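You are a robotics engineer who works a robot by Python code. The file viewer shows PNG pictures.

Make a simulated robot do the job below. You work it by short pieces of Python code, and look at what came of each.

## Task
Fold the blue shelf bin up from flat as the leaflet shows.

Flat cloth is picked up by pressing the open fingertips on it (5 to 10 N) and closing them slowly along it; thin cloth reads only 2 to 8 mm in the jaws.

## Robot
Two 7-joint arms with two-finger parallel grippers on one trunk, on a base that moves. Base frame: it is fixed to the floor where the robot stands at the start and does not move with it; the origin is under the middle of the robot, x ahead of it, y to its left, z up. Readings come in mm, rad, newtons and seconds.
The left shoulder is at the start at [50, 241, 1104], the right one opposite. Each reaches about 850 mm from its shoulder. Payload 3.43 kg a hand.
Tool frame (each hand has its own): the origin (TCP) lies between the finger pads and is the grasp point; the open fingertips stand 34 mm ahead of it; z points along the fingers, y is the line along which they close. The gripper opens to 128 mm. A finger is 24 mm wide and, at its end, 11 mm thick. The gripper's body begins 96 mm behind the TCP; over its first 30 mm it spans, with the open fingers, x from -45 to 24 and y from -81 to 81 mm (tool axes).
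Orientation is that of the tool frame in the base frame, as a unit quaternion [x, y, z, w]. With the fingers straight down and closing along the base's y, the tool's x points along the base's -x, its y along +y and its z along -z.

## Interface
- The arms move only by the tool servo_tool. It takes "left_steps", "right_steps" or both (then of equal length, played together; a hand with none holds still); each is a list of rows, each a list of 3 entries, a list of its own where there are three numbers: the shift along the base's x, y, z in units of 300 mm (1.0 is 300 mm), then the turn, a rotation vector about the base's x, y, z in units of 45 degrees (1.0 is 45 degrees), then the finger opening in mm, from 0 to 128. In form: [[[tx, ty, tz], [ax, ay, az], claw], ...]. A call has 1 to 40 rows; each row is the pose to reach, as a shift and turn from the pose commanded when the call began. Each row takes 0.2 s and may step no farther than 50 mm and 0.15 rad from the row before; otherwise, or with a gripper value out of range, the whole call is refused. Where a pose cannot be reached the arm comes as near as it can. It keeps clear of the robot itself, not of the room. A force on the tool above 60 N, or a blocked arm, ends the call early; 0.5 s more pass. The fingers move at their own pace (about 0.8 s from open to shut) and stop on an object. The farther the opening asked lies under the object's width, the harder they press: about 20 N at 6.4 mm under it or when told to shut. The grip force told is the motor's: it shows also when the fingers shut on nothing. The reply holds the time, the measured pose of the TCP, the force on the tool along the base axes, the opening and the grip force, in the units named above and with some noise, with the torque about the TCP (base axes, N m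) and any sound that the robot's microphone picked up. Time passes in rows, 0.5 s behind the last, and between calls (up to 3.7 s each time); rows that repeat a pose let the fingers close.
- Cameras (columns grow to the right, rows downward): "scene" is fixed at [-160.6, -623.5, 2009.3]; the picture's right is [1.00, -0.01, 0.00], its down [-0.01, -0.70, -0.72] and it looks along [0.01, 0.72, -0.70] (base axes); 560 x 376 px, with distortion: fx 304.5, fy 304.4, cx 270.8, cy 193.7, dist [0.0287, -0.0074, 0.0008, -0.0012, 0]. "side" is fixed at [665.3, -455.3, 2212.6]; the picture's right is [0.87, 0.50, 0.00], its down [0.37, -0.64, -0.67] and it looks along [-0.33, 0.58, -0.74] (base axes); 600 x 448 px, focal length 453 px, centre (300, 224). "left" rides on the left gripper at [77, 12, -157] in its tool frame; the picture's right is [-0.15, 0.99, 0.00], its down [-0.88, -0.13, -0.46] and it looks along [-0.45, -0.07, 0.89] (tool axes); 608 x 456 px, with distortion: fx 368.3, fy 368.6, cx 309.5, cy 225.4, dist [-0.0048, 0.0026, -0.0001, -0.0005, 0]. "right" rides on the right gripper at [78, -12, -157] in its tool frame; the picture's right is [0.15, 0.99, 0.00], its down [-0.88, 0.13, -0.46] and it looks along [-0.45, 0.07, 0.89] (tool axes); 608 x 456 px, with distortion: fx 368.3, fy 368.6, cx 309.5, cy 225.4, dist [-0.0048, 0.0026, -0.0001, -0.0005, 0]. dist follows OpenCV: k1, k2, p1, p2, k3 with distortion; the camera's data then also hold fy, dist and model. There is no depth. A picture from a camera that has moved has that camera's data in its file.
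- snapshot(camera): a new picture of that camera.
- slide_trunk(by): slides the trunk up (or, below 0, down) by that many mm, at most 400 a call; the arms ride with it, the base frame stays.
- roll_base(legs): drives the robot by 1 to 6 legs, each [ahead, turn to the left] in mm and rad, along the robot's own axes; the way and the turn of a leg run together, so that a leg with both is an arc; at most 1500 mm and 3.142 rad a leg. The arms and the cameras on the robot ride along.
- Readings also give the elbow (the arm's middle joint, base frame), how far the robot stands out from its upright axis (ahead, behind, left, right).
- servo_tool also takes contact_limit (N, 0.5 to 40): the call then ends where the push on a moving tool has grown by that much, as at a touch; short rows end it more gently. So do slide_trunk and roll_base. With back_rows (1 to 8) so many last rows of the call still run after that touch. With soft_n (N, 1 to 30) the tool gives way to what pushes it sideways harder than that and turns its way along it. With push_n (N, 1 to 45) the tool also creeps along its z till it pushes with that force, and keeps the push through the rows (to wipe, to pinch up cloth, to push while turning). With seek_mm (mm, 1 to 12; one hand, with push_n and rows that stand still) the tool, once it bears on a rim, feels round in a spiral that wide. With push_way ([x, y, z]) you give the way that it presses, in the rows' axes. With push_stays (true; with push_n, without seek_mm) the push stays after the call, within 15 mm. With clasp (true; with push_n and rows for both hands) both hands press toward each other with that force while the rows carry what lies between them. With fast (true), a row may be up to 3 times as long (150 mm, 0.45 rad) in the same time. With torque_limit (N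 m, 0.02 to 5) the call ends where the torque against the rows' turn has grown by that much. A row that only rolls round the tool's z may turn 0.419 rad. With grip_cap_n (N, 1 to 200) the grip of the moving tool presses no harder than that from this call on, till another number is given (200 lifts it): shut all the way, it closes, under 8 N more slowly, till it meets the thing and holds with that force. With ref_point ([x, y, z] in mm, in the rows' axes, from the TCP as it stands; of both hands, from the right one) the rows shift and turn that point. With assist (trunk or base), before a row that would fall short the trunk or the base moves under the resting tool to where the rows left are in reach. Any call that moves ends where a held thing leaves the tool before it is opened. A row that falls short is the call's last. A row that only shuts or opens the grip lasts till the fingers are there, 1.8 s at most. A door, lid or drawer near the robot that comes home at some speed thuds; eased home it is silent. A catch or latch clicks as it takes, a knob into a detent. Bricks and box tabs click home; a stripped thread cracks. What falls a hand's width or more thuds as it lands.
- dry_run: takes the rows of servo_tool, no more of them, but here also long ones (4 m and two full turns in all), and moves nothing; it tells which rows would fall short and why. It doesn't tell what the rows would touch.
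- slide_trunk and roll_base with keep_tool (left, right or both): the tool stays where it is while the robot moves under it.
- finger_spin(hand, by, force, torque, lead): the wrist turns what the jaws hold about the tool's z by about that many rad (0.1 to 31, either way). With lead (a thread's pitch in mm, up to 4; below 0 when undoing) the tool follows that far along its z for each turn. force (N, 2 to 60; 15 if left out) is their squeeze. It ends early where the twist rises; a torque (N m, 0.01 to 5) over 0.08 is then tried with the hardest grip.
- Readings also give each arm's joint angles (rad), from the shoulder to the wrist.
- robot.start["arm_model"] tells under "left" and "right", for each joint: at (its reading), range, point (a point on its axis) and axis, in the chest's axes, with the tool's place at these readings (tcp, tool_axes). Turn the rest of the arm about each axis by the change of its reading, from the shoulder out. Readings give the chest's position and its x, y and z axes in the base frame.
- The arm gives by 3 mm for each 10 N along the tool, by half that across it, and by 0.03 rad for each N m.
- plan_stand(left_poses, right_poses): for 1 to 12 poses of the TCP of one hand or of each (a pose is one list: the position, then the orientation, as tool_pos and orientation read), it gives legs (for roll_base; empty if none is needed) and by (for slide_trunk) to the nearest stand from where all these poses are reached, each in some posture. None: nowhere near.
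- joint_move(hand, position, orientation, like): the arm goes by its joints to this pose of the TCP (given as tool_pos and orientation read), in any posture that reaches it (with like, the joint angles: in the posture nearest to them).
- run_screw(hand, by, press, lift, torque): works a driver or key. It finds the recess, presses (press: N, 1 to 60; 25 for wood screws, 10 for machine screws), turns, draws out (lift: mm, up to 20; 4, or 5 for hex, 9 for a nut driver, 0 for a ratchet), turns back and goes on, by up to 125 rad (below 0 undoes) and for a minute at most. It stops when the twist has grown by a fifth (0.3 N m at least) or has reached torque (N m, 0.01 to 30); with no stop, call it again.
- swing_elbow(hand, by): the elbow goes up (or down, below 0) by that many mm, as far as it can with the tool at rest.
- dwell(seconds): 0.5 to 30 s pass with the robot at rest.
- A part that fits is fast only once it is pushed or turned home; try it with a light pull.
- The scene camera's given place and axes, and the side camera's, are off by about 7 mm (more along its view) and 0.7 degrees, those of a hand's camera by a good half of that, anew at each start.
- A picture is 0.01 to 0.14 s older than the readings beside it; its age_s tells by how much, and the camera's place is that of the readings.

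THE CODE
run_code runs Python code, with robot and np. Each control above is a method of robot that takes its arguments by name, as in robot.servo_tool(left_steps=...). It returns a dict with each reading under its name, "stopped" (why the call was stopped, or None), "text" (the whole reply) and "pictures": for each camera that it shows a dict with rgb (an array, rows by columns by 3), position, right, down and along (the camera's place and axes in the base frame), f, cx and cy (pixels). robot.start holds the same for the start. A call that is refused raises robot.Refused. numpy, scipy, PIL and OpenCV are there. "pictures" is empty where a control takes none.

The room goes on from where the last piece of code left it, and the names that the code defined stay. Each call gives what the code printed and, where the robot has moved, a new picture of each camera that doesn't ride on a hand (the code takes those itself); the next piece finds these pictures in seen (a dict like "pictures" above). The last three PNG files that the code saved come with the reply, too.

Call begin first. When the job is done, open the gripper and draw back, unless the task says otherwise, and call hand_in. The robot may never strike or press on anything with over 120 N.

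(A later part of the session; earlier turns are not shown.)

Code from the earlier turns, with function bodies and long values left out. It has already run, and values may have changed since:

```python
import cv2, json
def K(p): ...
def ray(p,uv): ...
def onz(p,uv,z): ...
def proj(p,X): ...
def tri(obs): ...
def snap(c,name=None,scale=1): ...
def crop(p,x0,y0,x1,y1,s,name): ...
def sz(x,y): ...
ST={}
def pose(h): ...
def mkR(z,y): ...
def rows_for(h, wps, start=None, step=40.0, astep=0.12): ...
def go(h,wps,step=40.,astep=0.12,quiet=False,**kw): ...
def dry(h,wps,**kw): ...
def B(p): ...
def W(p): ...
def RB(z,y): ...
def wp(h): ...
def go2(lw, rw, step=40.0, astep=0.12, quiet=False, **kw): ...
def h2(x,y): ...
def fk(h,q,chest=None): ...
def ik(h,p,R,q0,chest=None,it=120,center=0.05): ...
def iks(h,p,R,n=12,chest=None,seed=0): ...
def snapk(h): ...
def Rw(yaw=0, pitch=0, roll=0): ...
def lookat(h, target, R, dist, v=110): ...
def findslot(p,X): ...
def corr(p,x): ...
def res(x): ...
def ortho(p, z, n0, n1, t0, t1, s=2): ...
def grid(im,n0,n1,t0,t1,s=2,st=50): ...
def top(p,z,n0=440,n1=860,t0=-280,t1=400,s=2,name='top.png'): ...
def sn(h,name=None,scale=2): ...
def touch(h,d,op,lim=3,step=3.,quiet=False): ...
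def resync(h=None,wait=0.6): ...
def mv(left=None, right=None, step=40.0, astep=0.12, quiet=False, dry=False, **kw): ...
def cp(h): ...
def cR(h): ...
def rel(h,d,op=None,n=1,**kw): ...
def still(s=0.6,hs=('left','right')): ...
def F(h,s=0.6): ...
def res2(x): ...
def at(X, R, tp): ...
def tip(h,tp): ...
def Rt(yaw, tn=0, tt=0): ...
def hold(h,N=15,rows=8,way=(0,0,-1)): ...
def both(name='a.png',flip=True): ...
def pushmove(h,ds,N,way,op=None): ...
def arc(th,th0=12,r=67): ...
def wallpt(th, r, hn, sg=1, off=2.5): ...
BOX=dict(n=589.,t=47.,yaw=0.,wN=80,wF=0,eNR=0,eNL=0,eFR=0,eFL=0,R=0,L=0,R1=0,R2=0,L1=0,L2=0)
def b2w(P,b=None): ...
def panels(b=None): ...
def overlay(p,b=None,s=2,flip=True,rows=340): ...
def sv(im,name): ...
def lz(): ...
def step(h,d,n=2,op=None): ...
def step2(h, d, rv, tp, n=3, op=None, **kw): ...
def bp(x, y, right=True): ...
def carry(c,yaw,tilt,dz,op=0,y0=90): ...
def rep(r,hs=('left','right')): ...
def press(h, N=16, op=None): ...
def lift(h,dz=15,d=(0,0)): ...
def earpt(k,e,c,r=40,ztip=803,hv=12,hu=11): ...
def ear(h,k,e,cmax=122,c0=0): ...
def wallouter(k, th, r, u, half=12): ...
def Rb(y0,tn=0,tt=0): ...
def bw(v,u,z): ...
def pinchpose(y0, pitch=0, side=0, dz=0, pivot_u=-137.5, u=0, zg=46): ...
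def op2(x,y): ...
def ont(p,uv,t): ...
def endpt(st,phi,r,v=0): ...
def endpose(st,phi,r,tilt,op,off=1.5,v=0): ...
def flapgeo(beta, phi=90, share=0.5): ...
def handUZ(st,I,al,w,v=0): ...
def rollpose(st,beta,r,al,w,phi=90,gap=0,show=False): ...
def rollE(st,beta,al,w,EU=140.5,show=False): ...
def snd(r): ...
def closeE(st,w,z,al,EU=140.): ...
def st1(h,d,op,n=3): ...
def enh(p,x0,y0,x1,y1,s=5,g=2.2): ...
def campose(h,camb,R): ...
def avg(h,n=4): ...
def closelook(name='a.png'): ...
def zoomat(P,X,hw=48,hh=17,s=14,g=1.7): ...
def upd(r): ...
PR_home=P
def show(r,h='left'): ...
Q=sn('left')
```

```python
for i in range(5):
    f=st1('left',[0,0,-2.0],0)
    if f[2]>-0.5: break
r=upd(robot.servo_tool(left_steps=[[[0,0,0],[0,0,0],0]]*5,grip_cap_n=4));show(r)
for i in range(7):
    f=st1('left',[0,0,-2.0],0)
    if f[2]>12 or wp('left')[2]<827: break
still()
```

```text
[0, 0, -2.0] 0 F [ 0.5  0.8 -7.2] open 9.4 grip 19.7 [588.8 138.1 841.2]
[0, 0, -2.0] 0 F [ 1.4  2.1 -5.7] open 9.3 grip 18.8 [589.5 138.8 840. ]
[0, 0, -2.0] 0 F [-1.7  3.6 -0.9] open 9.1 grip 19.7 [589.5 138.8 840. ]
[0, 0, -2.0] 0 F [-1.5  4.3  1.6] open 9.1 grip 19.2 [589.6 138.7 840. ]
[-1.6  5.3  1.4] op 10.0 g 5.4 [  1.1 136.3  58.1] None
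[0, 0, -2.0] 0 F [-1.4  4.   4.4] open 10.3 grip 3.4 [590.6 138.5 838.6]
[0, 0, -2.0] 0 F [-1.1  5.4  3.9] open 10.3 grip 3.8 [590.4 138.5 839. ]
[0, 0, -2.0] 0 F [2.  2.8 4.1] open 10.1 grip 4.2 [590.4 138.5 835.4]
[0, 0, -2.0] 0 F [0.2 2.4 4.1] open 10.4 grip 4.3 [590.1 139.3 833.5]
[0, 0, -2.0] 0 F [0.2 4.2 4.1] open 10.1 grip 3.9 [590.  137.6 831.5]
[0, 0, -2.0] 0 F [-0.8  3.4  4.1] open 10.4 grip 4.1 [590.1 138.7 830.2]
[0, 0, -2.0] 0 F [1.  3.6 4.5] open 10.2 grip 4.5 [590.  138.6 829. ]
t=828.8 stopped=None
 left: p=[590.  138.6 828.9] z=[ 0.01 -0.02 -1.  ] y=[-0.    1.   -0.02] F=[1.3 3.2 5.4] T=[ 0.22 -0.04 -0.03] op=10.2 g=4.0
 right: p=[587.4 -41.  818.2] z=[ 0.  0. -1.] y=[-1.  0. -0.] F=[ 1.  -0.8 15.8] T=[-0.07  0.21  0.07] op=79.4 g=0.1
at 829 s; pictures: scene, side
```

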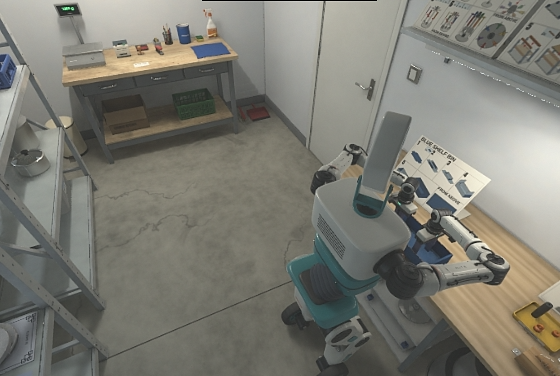

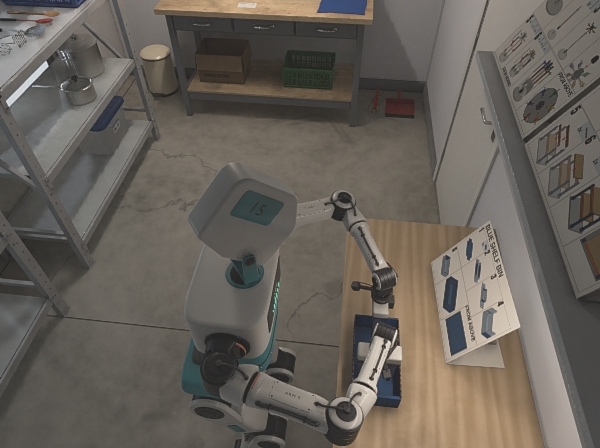

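```python
st1('left',[0,1.5,1.0],0)
r=upd(robot.servo_tool(left_steps=[[[0,0,0],[0,0,0],0]]*8,grip_cap_n=200));show(r)
st1('left',[0,0,0],0)
Q=sn('left');sv(enh(Q,0,0,608,340,2,1.3),'a.png');still()
```

```text
[0, 1.5, 1.0] 0 F [-0.9  2.4  3.9] open 10.3 grip 4.1 [590.  138.6 828.8]
[-0.7  0.6  4.4] op 9.6 g 19.6 [  1.8 134.9  46.8] None
[0, 0, 0] 0 F [-1.2  1.8  4.6] open 9.6 grip 19.5 [590.3 137.4 828.7]
t=833.6 stopped=None
 left: p=[590.3 137.4 828.7] z=[ 0.01 -0.02 -1.  ] y=[ 0.    1.   -0.02] F=[-0.6  1.2  4.7] T=[ 0.46  0.01 -0.04] op=9.6 g=19.9
 right: p=[587.4 -41.1 818.2] z=[ 0.  0. -1.] y=[-1.  0. -0.] F=[ 0.5 -1.9 15.4] T=[-0.09  0.22  0.04] op=79.4 g=0.1
at 834 s; pictures: scene, side, a.png
```

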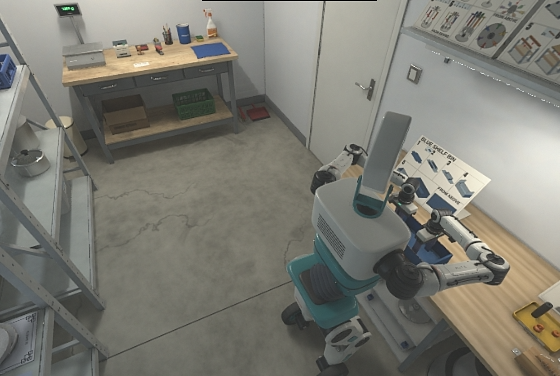

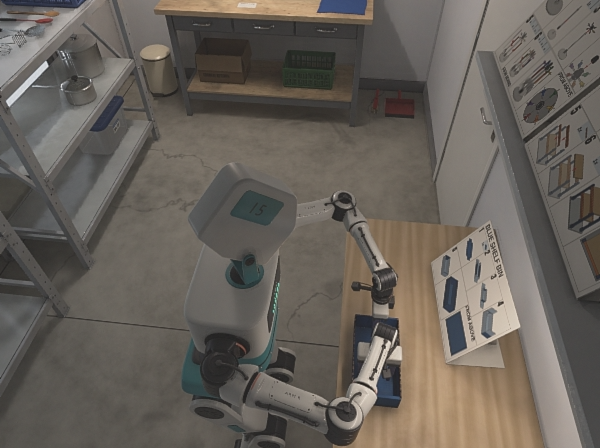

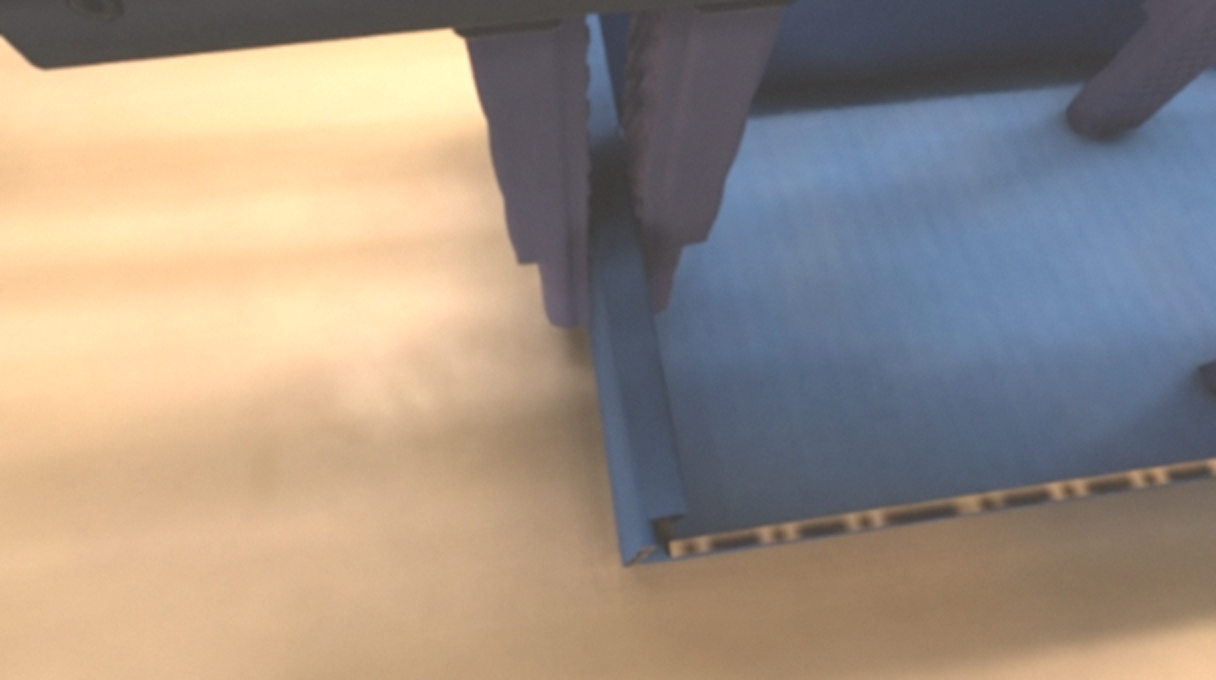

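```python
def rot1(h,deg,d=(0,0,0),op=0,n=3):
    rows=[[(B(np.array(d,float)*(i+1)/n)/300).tolist(),(B(np.array([deg,0,0.]))*(i+1)/n/45).tolist(),op] for i in range(n)]
    r=upd(robot.servo_tool(**{h+'_steps':rows}));r=upd(robot.dwell(seconds=0.6));rep(r,(h,));return r
rot1('left',1.0,(0,0,1.0));rot1('left',1.0)
```

```text
t=834.9 stopped=None
 left: p=[590.3 137.4 828.7] z=[ 0.01 -0.02 -1.  ] y=[ 0.    1.   -0.02] F=[-0.2 -0.9  2.8] T=[ 0.16 -0.11 -0.02] op=9.3 g=19.7
t=836.4 stopped=None
 left: p=[590.3 137.2 828.6] z=[ 0.01  0.01 -1.  ] y=[0.   1.   0.01] F=[-1.5  0.9  3.2] T=[ 0.   -0.02  0.  ] op=8.7 g=20.0
at 836 s; pictures: scene, side
```

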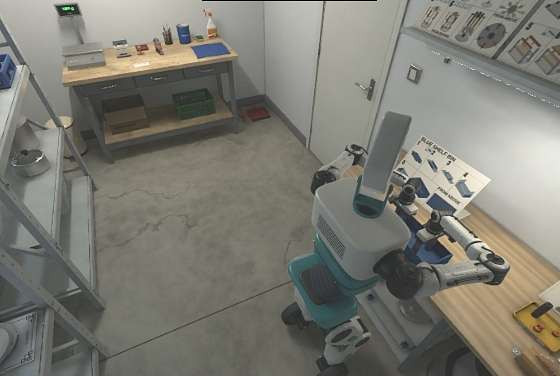

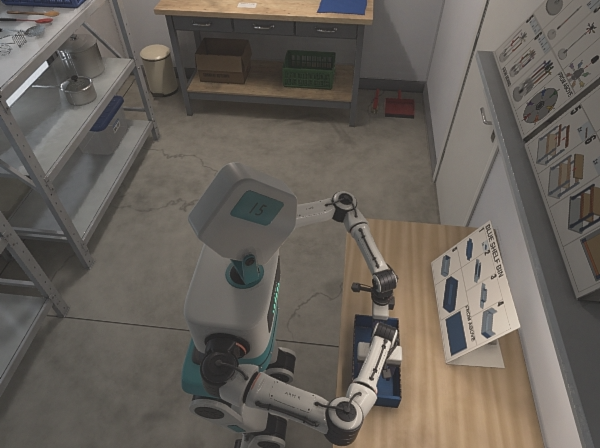

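```python
rot1('left',0.4,(0,0.5,0))
r=upd(robot.servo_tool(left_steps=[[[0,0,0],[0,0,0],0]]*5,grip_cap_n=4));show(r)
for i in range(5):
    f=st1('left',[0,0,-1.5],0)
    if f[2]>12 or wp('left')[2]<823: break
still()
```

```text
t=837.6 stopped=None
 left: p=[590.3 137.4 828.6] z=[ 0.01  0.   -1.  ] y=[0. 1. 0.] F=[ 2.4 -0.6  5.4] T=[-0.11  0.12 -0.03] op=8.7 g=20.4
[ 3.2 -1.3  2.2] op 9.5 g 5.7 [  2.5 136.   46.2] None
[0, 0, -1.5] 0 F [ 0.7 -2.3  4.4] open 9.5 grip 5.5 [590.9 138.6 827.7]
  ##SOUND 840.8 heard: click, click
  | heard: click, click
[0, 0, -1.5] 0 F [ 1.7 -0.6  4.1] open 9.5 grip 5.1 [590.9 138.5 827.7]
  ##SOUND 842.5 heard: click, click
  | heard: click, click
[0, 0, -1.5] 0 F [ 0.6 -1.9  4.9] open 9.6 grip 3.9 [589.5 138.4 823.6]
[0, 0, -1.5] 0 F [ 0.6 -1.2  4.4] open 9.6 grip 3.4 [589.5 138.6 822.9]
t=845.3 stopped=None
 left: p=[589.5 138.6 822.9] z=[ 0.  0. -1.] y=[0. 1. 0.] F=[-0.2 -2.4  3.4] T=[-0.09 -0.    0.  ] op=9.6 g=3.8
 right: p=[587.3 -41.  818.2] z=[ 0.  0. -1.] y=[-1.  0. -0.] F=[ 1.2 -0.7 15.5] T=[-0.06  0.18  0.03] op=79.4 g=0.1
at 845 s; pictures: scene, side
```

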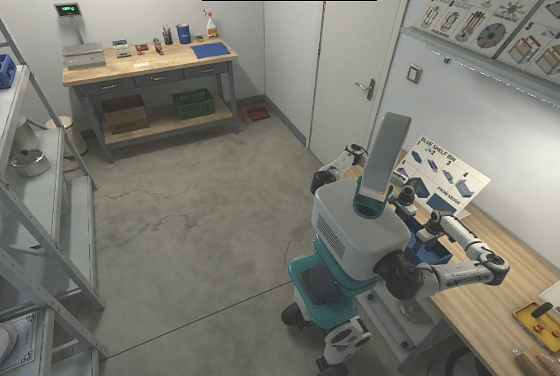

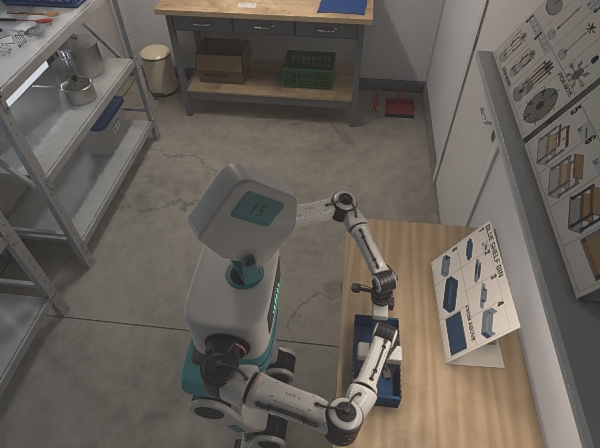

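```python
st1('left',[0,0,1.0],13)
resync('left');p=wp('left');print(p)
mv(left=[(p,Rb(0),24,3)],quiet=True,grip_cap_n=200)
mv(left=[(p+[0,0,85],Rb(0),24)],quiet=True)
BOX['t']=3.5;BOX['n']=589.5
mv(left=[(bw(0,131,34+88),Rb(0),0,5),(bw(0,131,34+74),Rb(0),0,4)],quiet=True)
f0=F('left');print(f0,wp('left')-bw(0,0,34))
for i in range(16):
    step('left',[0,0,-0.8],1);f=F('left',0.5)
    print(i,f.round(1),(wp('left')-bw(0,0,34)).round(2))
    if f[2]>16: break
still()
```

```text
[0, 0, 1.0] 13 F [0.1 0.5 0.1] open 13.6 grip 0.1 [589.1 137.6 820. ]
[589.069 137.571 820.   ]
[-0.611  0.597 -0.8  ] [  0.854 132.521  75.3  ]
0 [-0.3 -0.1 -0.2] [ -0.38 133.94  75.1 ]
1 [0.4 0.5 0. ] [ -0.87 133.06  75.1 ]
2 [-0.5 -0.4  1. ] [ -1.36 132.95  72.3 ]
3 [-0.2 -0.2 -0.1] [ -1.4  132.86  72.4 ]
4 [-0.8  0.8  0.3] [  0.07 133.96  70.4 ]
5 [0.4 0.7 0.4] [  0.98 134.54  69.8 ]
6 [0.1 0.9 0.5] [  0.03 133.87  70.7 ]
7 [1.4 0.2 2.9] [ -0.33 133.81  70.6 ]
8 [-0.7  0.6  3.3] [ -0.33 133.81  70.6 ]
9 [ 0.1 -1.2  5.2] [ -0.29 133.9   70.5 ]
10 [-0.9 -0.3  9. ] [ -0.28 133.68  70.3 ]
11 [-0.8 -1.1  8.8] [ -0.28 133.68  70.3 ]
12 [-1.  -0.8 10.4] [ -1.24 132.24  69.7 ]
13 [-0.9 -0.9 12.9] [ -1.22 131.79  69.5 ]
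14 [-0.2 -0.7 12. ] [ -1.22 131.79  69.5 ]
15 [-1.4 -1.5 14.9] [ -1.22 131.79  69.3 ]
t=869.1 stopped=None
 left: p=[588.3 135.4 885.2] z=[ 0.   -0.01 -1.  ] y=[-0.    1.   -0.01] F=[-1.6 -1.4 13.8] T=[ 0.01  0.22 -0.01] op=0.0 g=13.9
 right: p=[587.4 -40.9 818.2] z=[ 0.  0. -1.] y=[-1.  0. -0.] F=[ 0.9 -0.9 13.9] T=[-0.04  0.27  0.02] op=79.4 g=0.1
at 869 s; pictures: scene, side
```

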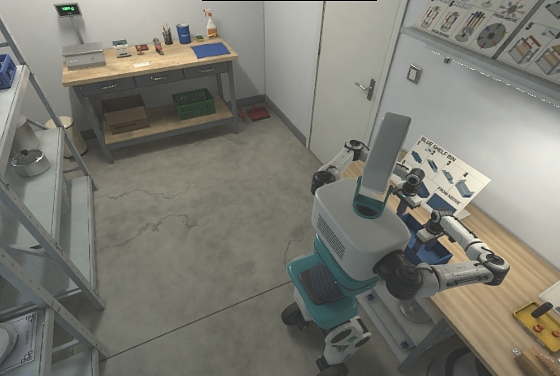

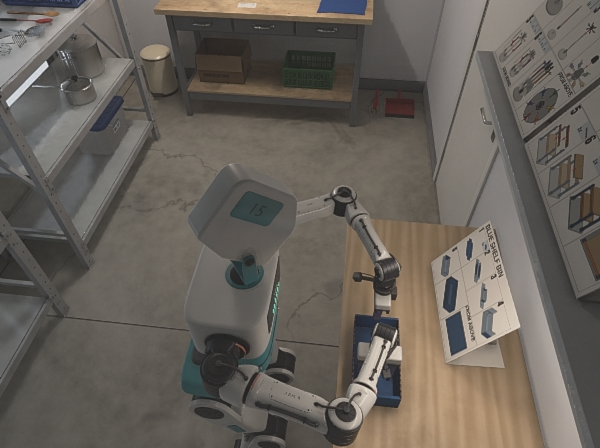

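```python
step('left',[0,0,14],3);resync('left')
p=wp('left')
mv(left=[(p+[0,0,60],Rb(0),0),(np.array([560,300,1050.]),Rb(-40,0,-10),60)],quiet=True)
step('right',[0,0,12],3);resync('right')
mv(right=[(bw(0,-45,150),Rb(90),80)],quiet=True)
Rc=Rb(90,0,46);pc=campose('right',(5,-20,135),Rc);print(pc-bw(0,0,0))
wps=[(pc+[0,0,80],Rb(90,0,25),128),(pc+[0,0,40],Rc,128),(pc+[0,0,10],Rc,128,3)]
r=mv(right=wps,dry=True)
print([ (at(pc+[0,0,10],Rc,[0,0,0])-bw(0,0,0)).round(1)], W(Rc.apply([12,64,34]))+pc+[0,0,10]-bw(0,0,0),W(Rc.apply([-12,64,34]))+pc+[0,0,10]-bw(0,0,0))
```

```text
[ -7.    147.12   82.047]
every row is in reach
[array([ -7. , 147.1,  92. ])] [-71.    163.241  59.797] [-71.    179.913  77.061]
at 876 s; pictures: scene, side
```

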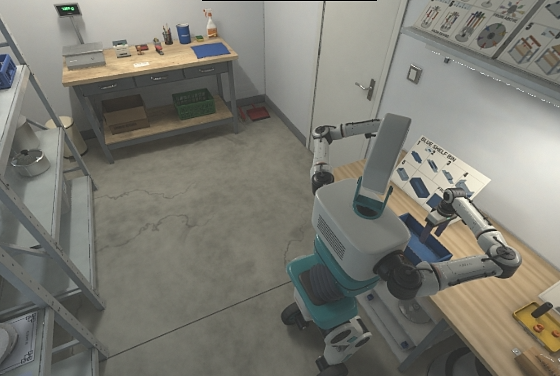

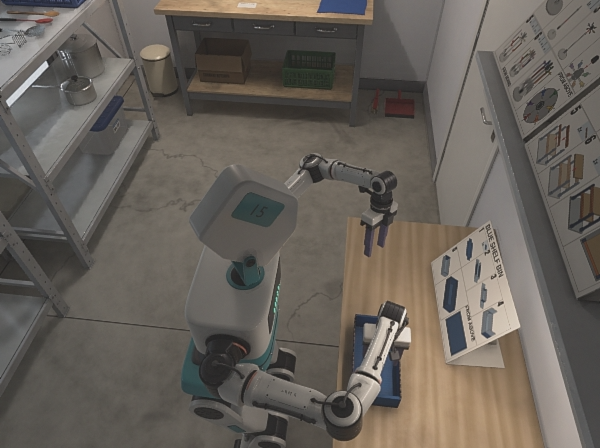

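```python
BOX.update(L=90,L1=90,L2=90)
mv(right=wps);upd(robot.dwell(seconds=0.6))
P=avg('right');PL_home=P
sv(enh(P,140,130,480,340,4,1.8),'a.png')
im=np.vstack([zoomat(P,bw(37,129,2)),zoomat(P,bw(-37,129,2))]);sv(im,'b.png')
sv(overlay(P,BOX),'c.png')
```

```text
t=878.6 stopped=None
 right: p=[583.7 148.5 874.4] z=[-0.    0.72 -0.7 ] y=[-1. -0. -0.] F=[-0.1 -0.4  0. ] T=[-0.   -0.01  0.01] op=127.4 g=0.1
at 879 s; pictures: scene, side, a.png, b.png, c.png
```

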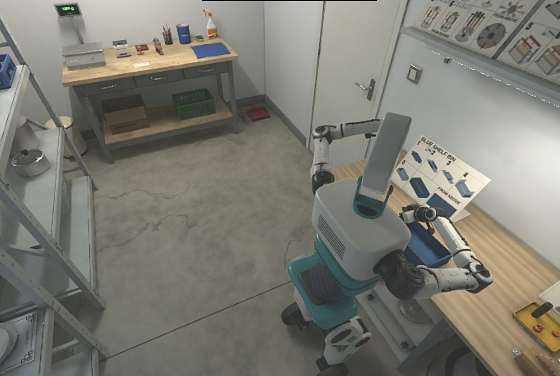

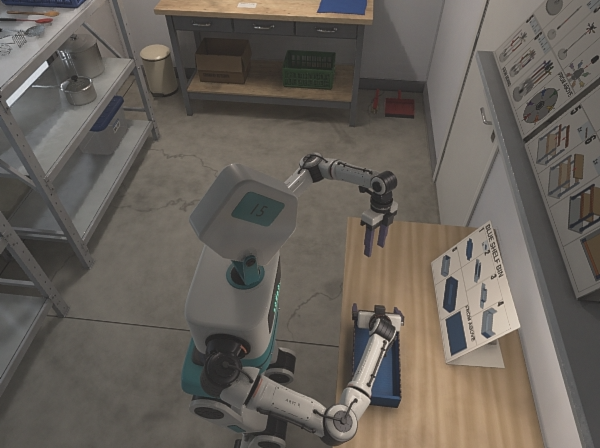

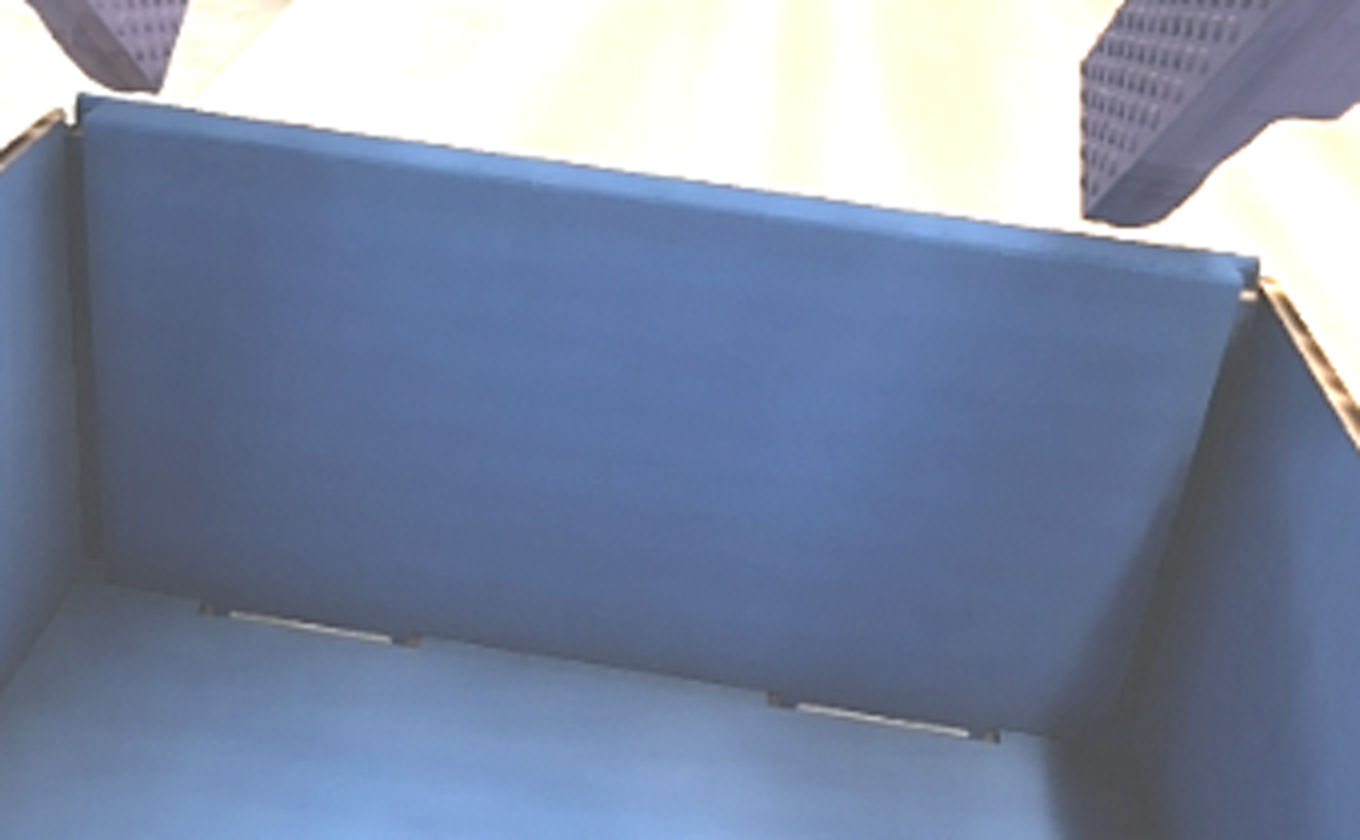

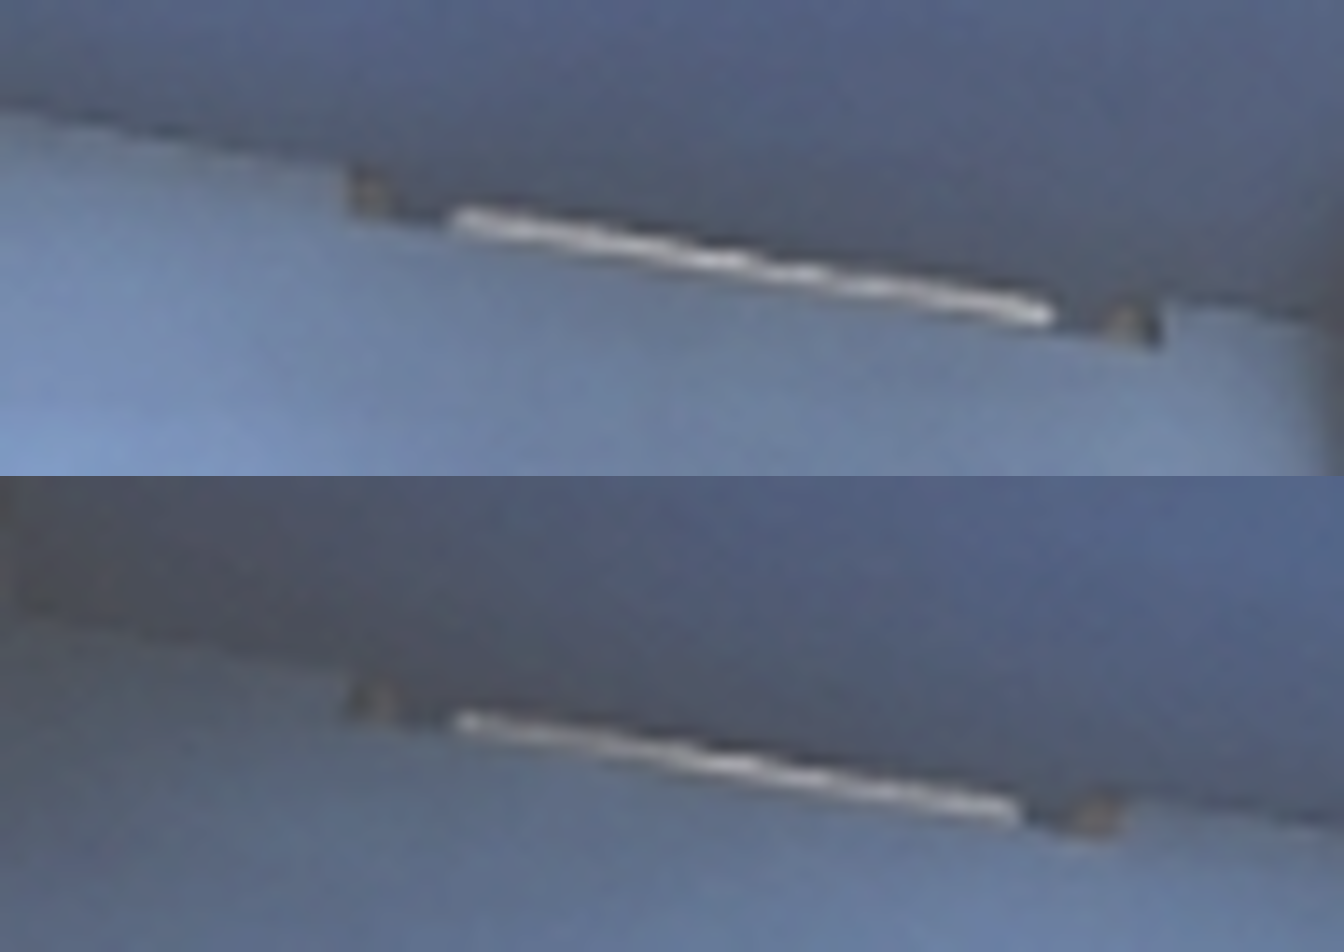

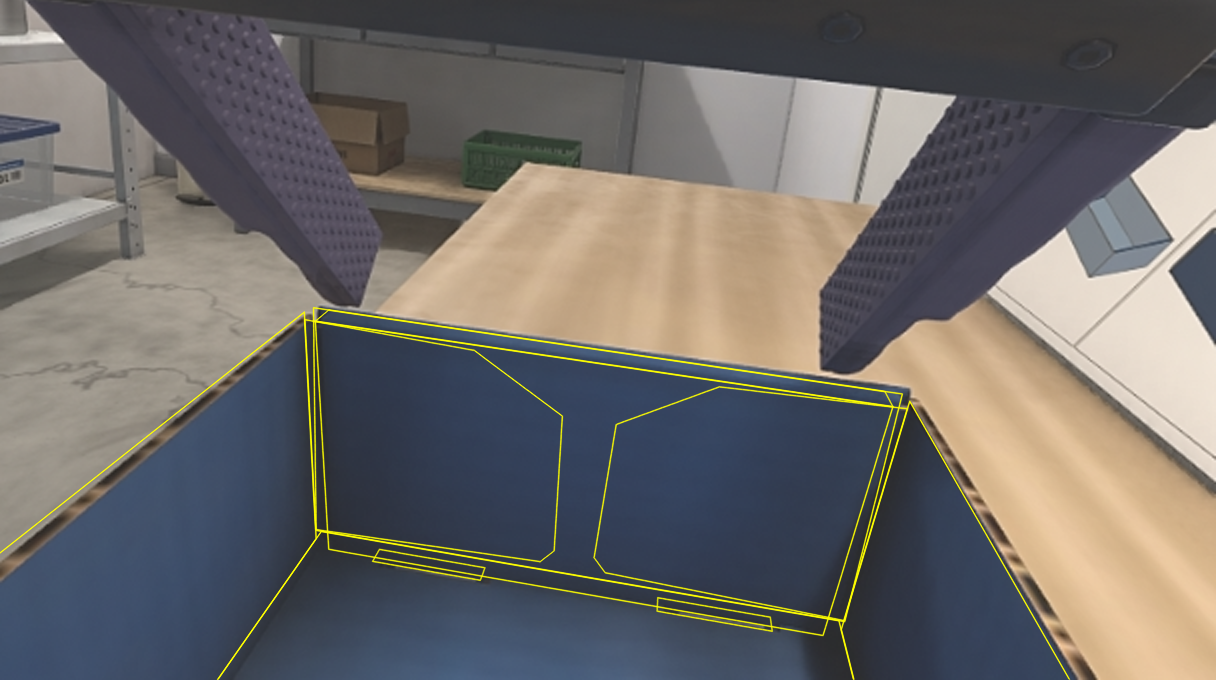

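```python
p=wp('right')
mv(right=[(p+[0,0,60],Rc,128),(bw(0,40,220),Rb(60,0,10),128)],quiet=True)
Rl=Rt(10,35,0);pl=np.array([690,140,1000.])
r=mv(left=[(np.array([600,250,1050.]),Rt(0,20,0),128),(np.array([660,250,1000.]),Rt(0,35,0),128)],dry=True)
sv(cv2.resize(seen['scene']['rgb'][125:235,380:500],None,fx=8,fy=8,interpolation=cv2.INTER_CUBIC),'a.png')
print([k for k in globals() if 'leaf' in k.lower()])
```

```text
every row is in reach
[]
at 881 s; pictures: scene, side, a.png
```

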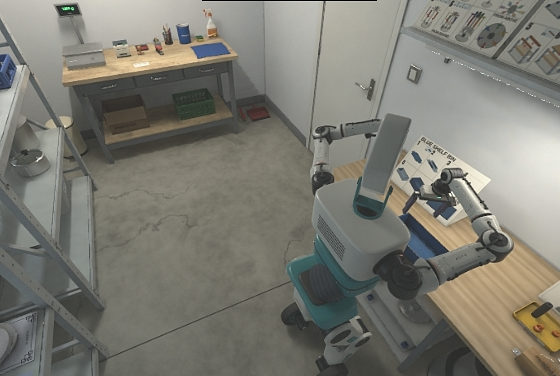

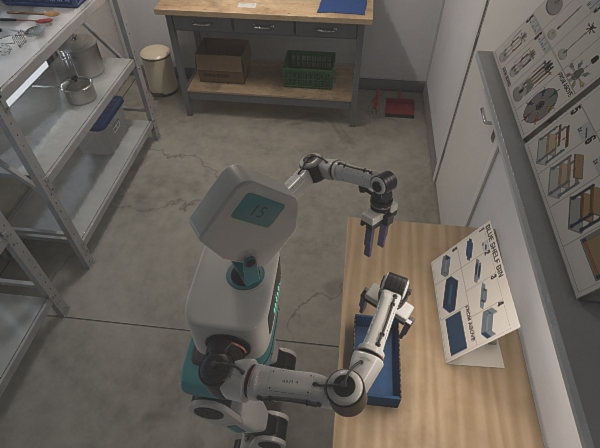

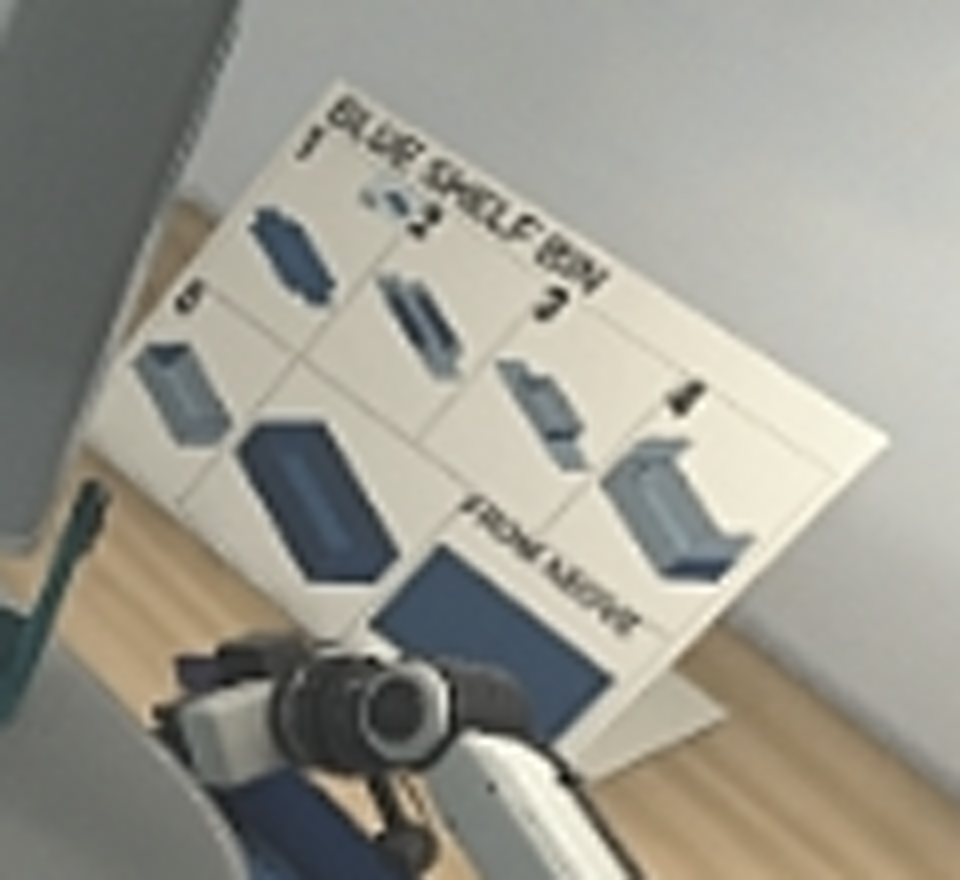

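```python
mv(left=[(np.array([500,400,1060.]),Rb(-40,0,-10),60)],quiet=True)
mv(right=[(np.array([670,150,985.]),Rt(10,30,0),128,3)],quiet=True);upd(robot.dwell(seconds=0.6))
P=avg('right');sv(enh(P,0,0,608,340,2.3,1.0),'a.png')
```

```text
at 885 s; pictures: scene, side, a.png
```

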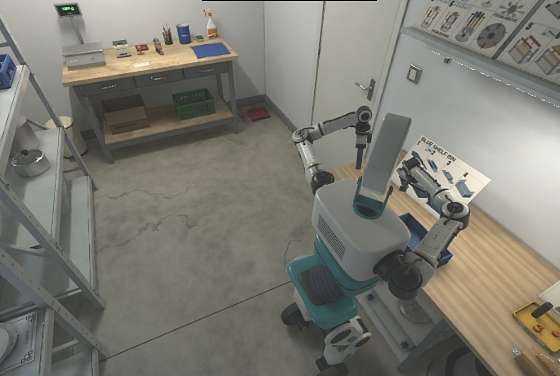

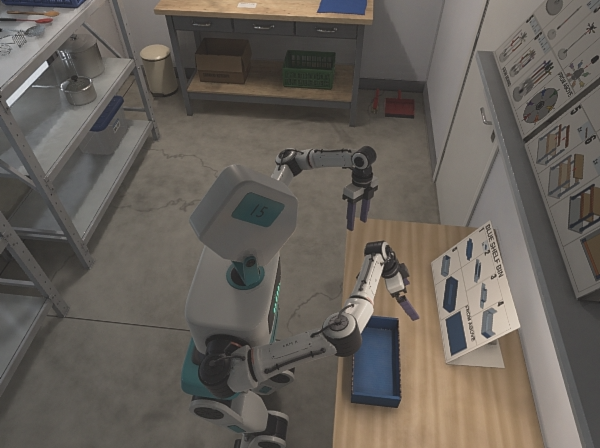

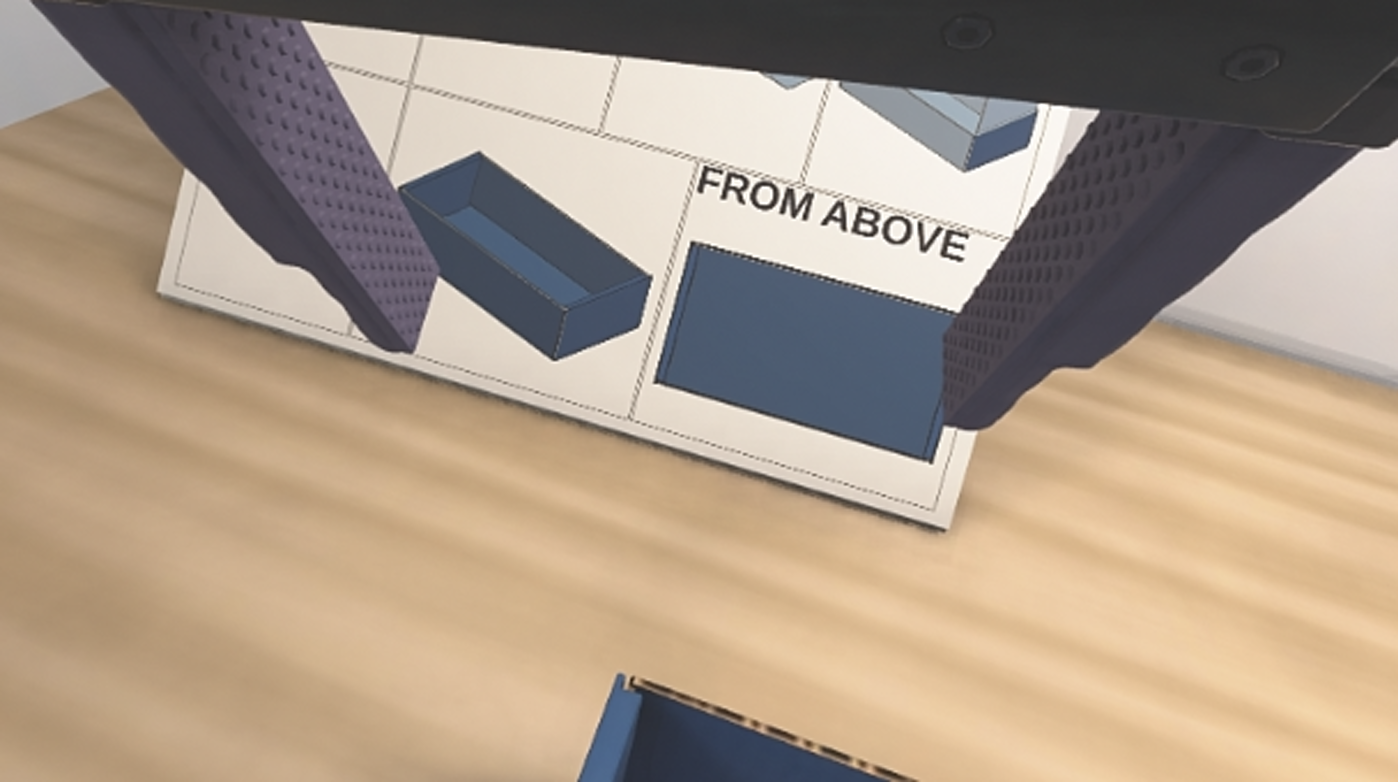

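```python
def seat(st,N=10,tilt=12,u=131):
    R=Rb(90*st,0,tilt*st);T=lambda z:at(bw(0,st*u,z),R,[0,0,34])
    mv(right=[(T(125),R,63),(T(84),R,63,3),(T(74.5),R,63,3)],quiet=True);F('right')
    P0=avg('right')
    tipb=lambda:(wp('right')+W(pose('right')[1].apply([0,0,34]))-bw(0,0,0)).round(1)
    for i in range(18):
        step('right',[0,0,-0.8],1);f=F('right',0.5);print(i,f.round(1),tipb())
        if f[2]>N: break
    upd(robot.dwell(seconds=1.5))
    P1=avg('right')
    step('right',[0,0,0.8*(i+1)],4);resync('right');P2_=avg('right')
    return P0,P1,P2_
mv(right=[(bw(0,20,215),Rb(0),63),(bw(0,-90,190),Rb(-70,0,-10),63)],quiet=True)
S=seat(-1)
sv(np.vstack([np.hstack([zoomat(q,bw(37,-129,2),s=7),zoomat(q,bw(-37,-129,2),s=7)]) for q in S]),'a.png')
sv(enh(S[1],0,0,608,340,2,1.5),'b.png')
```

```text
0 [-0.1 -0.7  0.3] [   1.2 -132.    73.2]
1 [-0.5 -0.2 -0.3] [   1.3 -132.    73.2]
2 [-0.3 -0.1  1.4] [   1.5 -131.3   70.6]
3 [-0.1  0.1  1.1] [   1.9 -133.2   71.4]
4 [-0.2  0.4  0.3] [   2.9 -132.2   70.6]
5 [-0.2 -0.4  1.3] [   2.5 -131.4   70.8]
6 [0.8 0.4 2.3] [   1.7 -131.9   69.8]
7 [0.9 0.  4. ] [   1.5 -132.3   69.9]
8 [-1.2 -0.1  4.8] [   1.5 -132.2   69.8]
9 [-1.4  0.2  6.8] [   1.4 -132.2   69.7]
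10 [-1.5  0.1  8.4] [   1.5 -131.7   69.6]
11 [-1.8  0.2 10.3] [   1.2 -131.2   69.4]
at 907 s; pictures: scene, side, a.png, b.png
```

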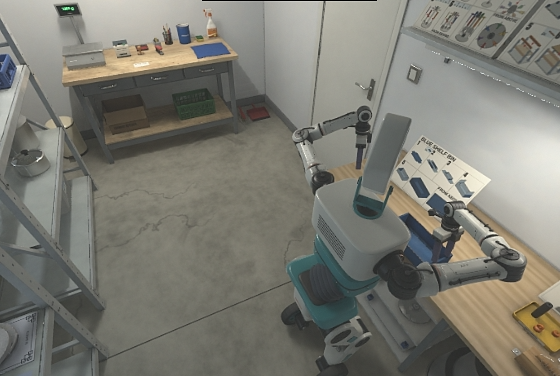

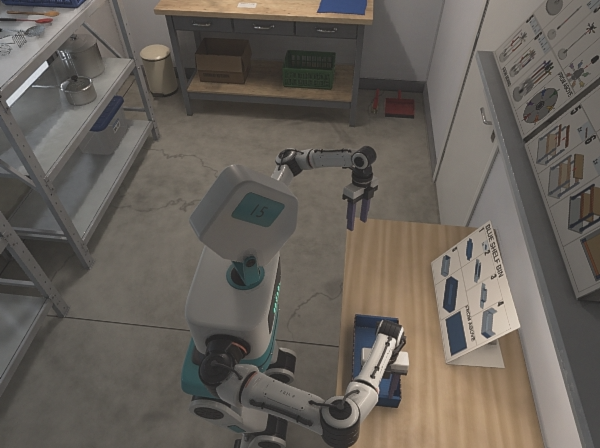

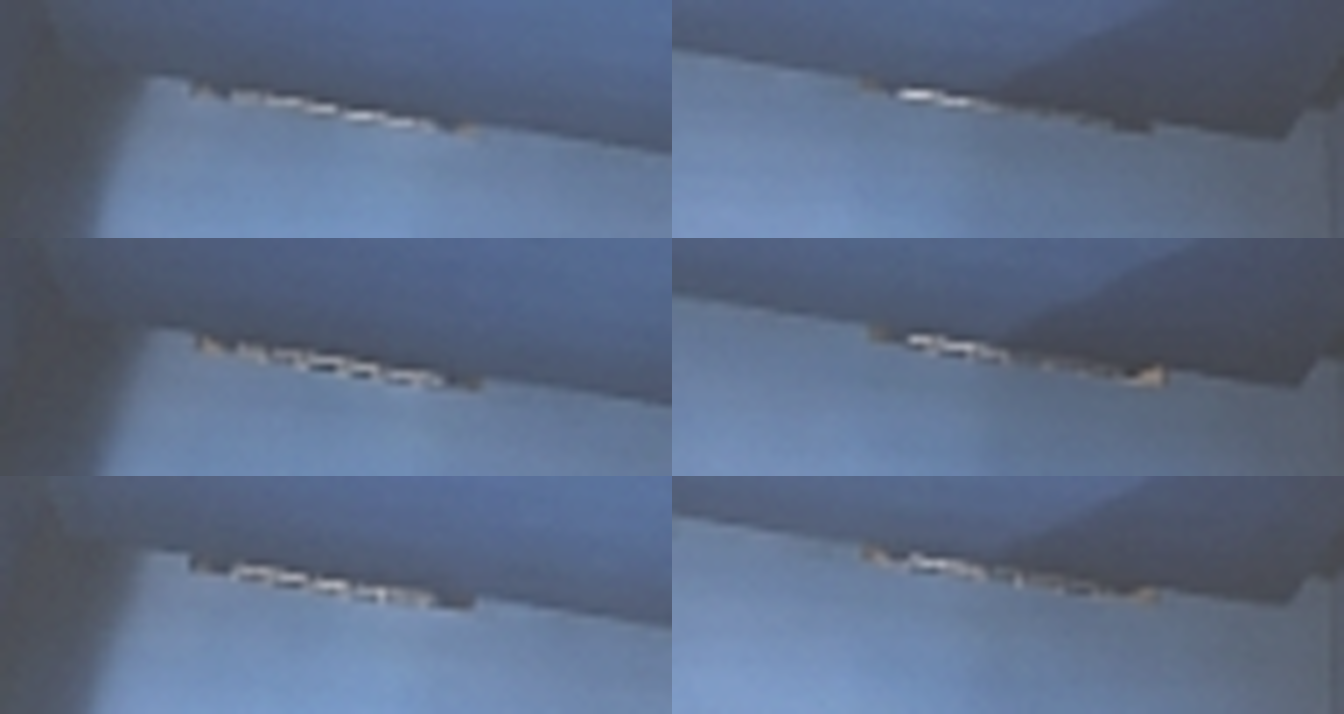

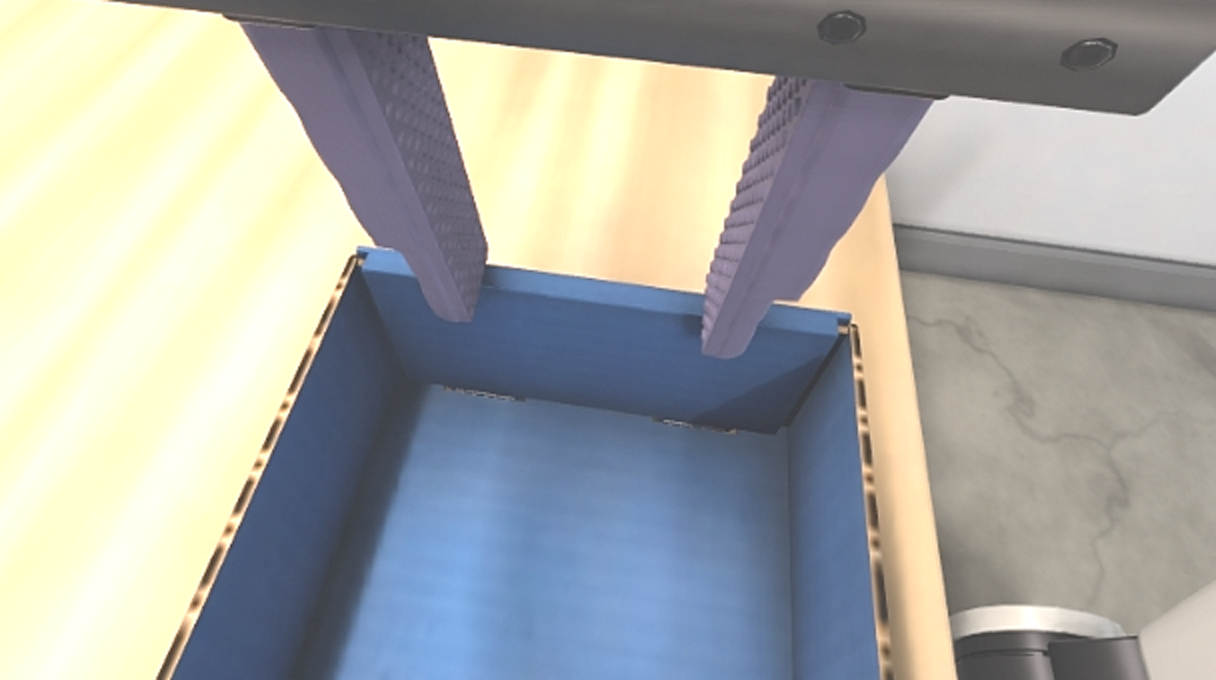

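```python
p=wp('right')
mv(right=[(p+[0,0,70],cR('right') if False else pose('right')[1],63)],quiet=True)
Rc=Rb(-90,0,-46);pc=campose('right',(-5,20,135),Rc)
mv(right=[(pc+[0,0,80],Rb(-90,0,-30),128),(pc+[0,0,40],Rc,128),(pc+[0,0,8],Rc,128,3)],quiet=True);upd(robot.dwell(seconds=0.6))
P=avg('right');PR2=P
sv(np.vstack([zoomat(PR_home,bw(37,-129,2),hh=12),zoomat(P,bw(37,-129,2),hh=12),zoomat(PR_home,bw(-37,-129,2),hh=12),zoomat(P,bw(-37,-129,2),hh=12)]),'a.png')
sv(enh(P,140,130,480,340,4,1.8),'b.png')
```

```text
at 911 s; pictures: scene, side, a.png, b.png
```

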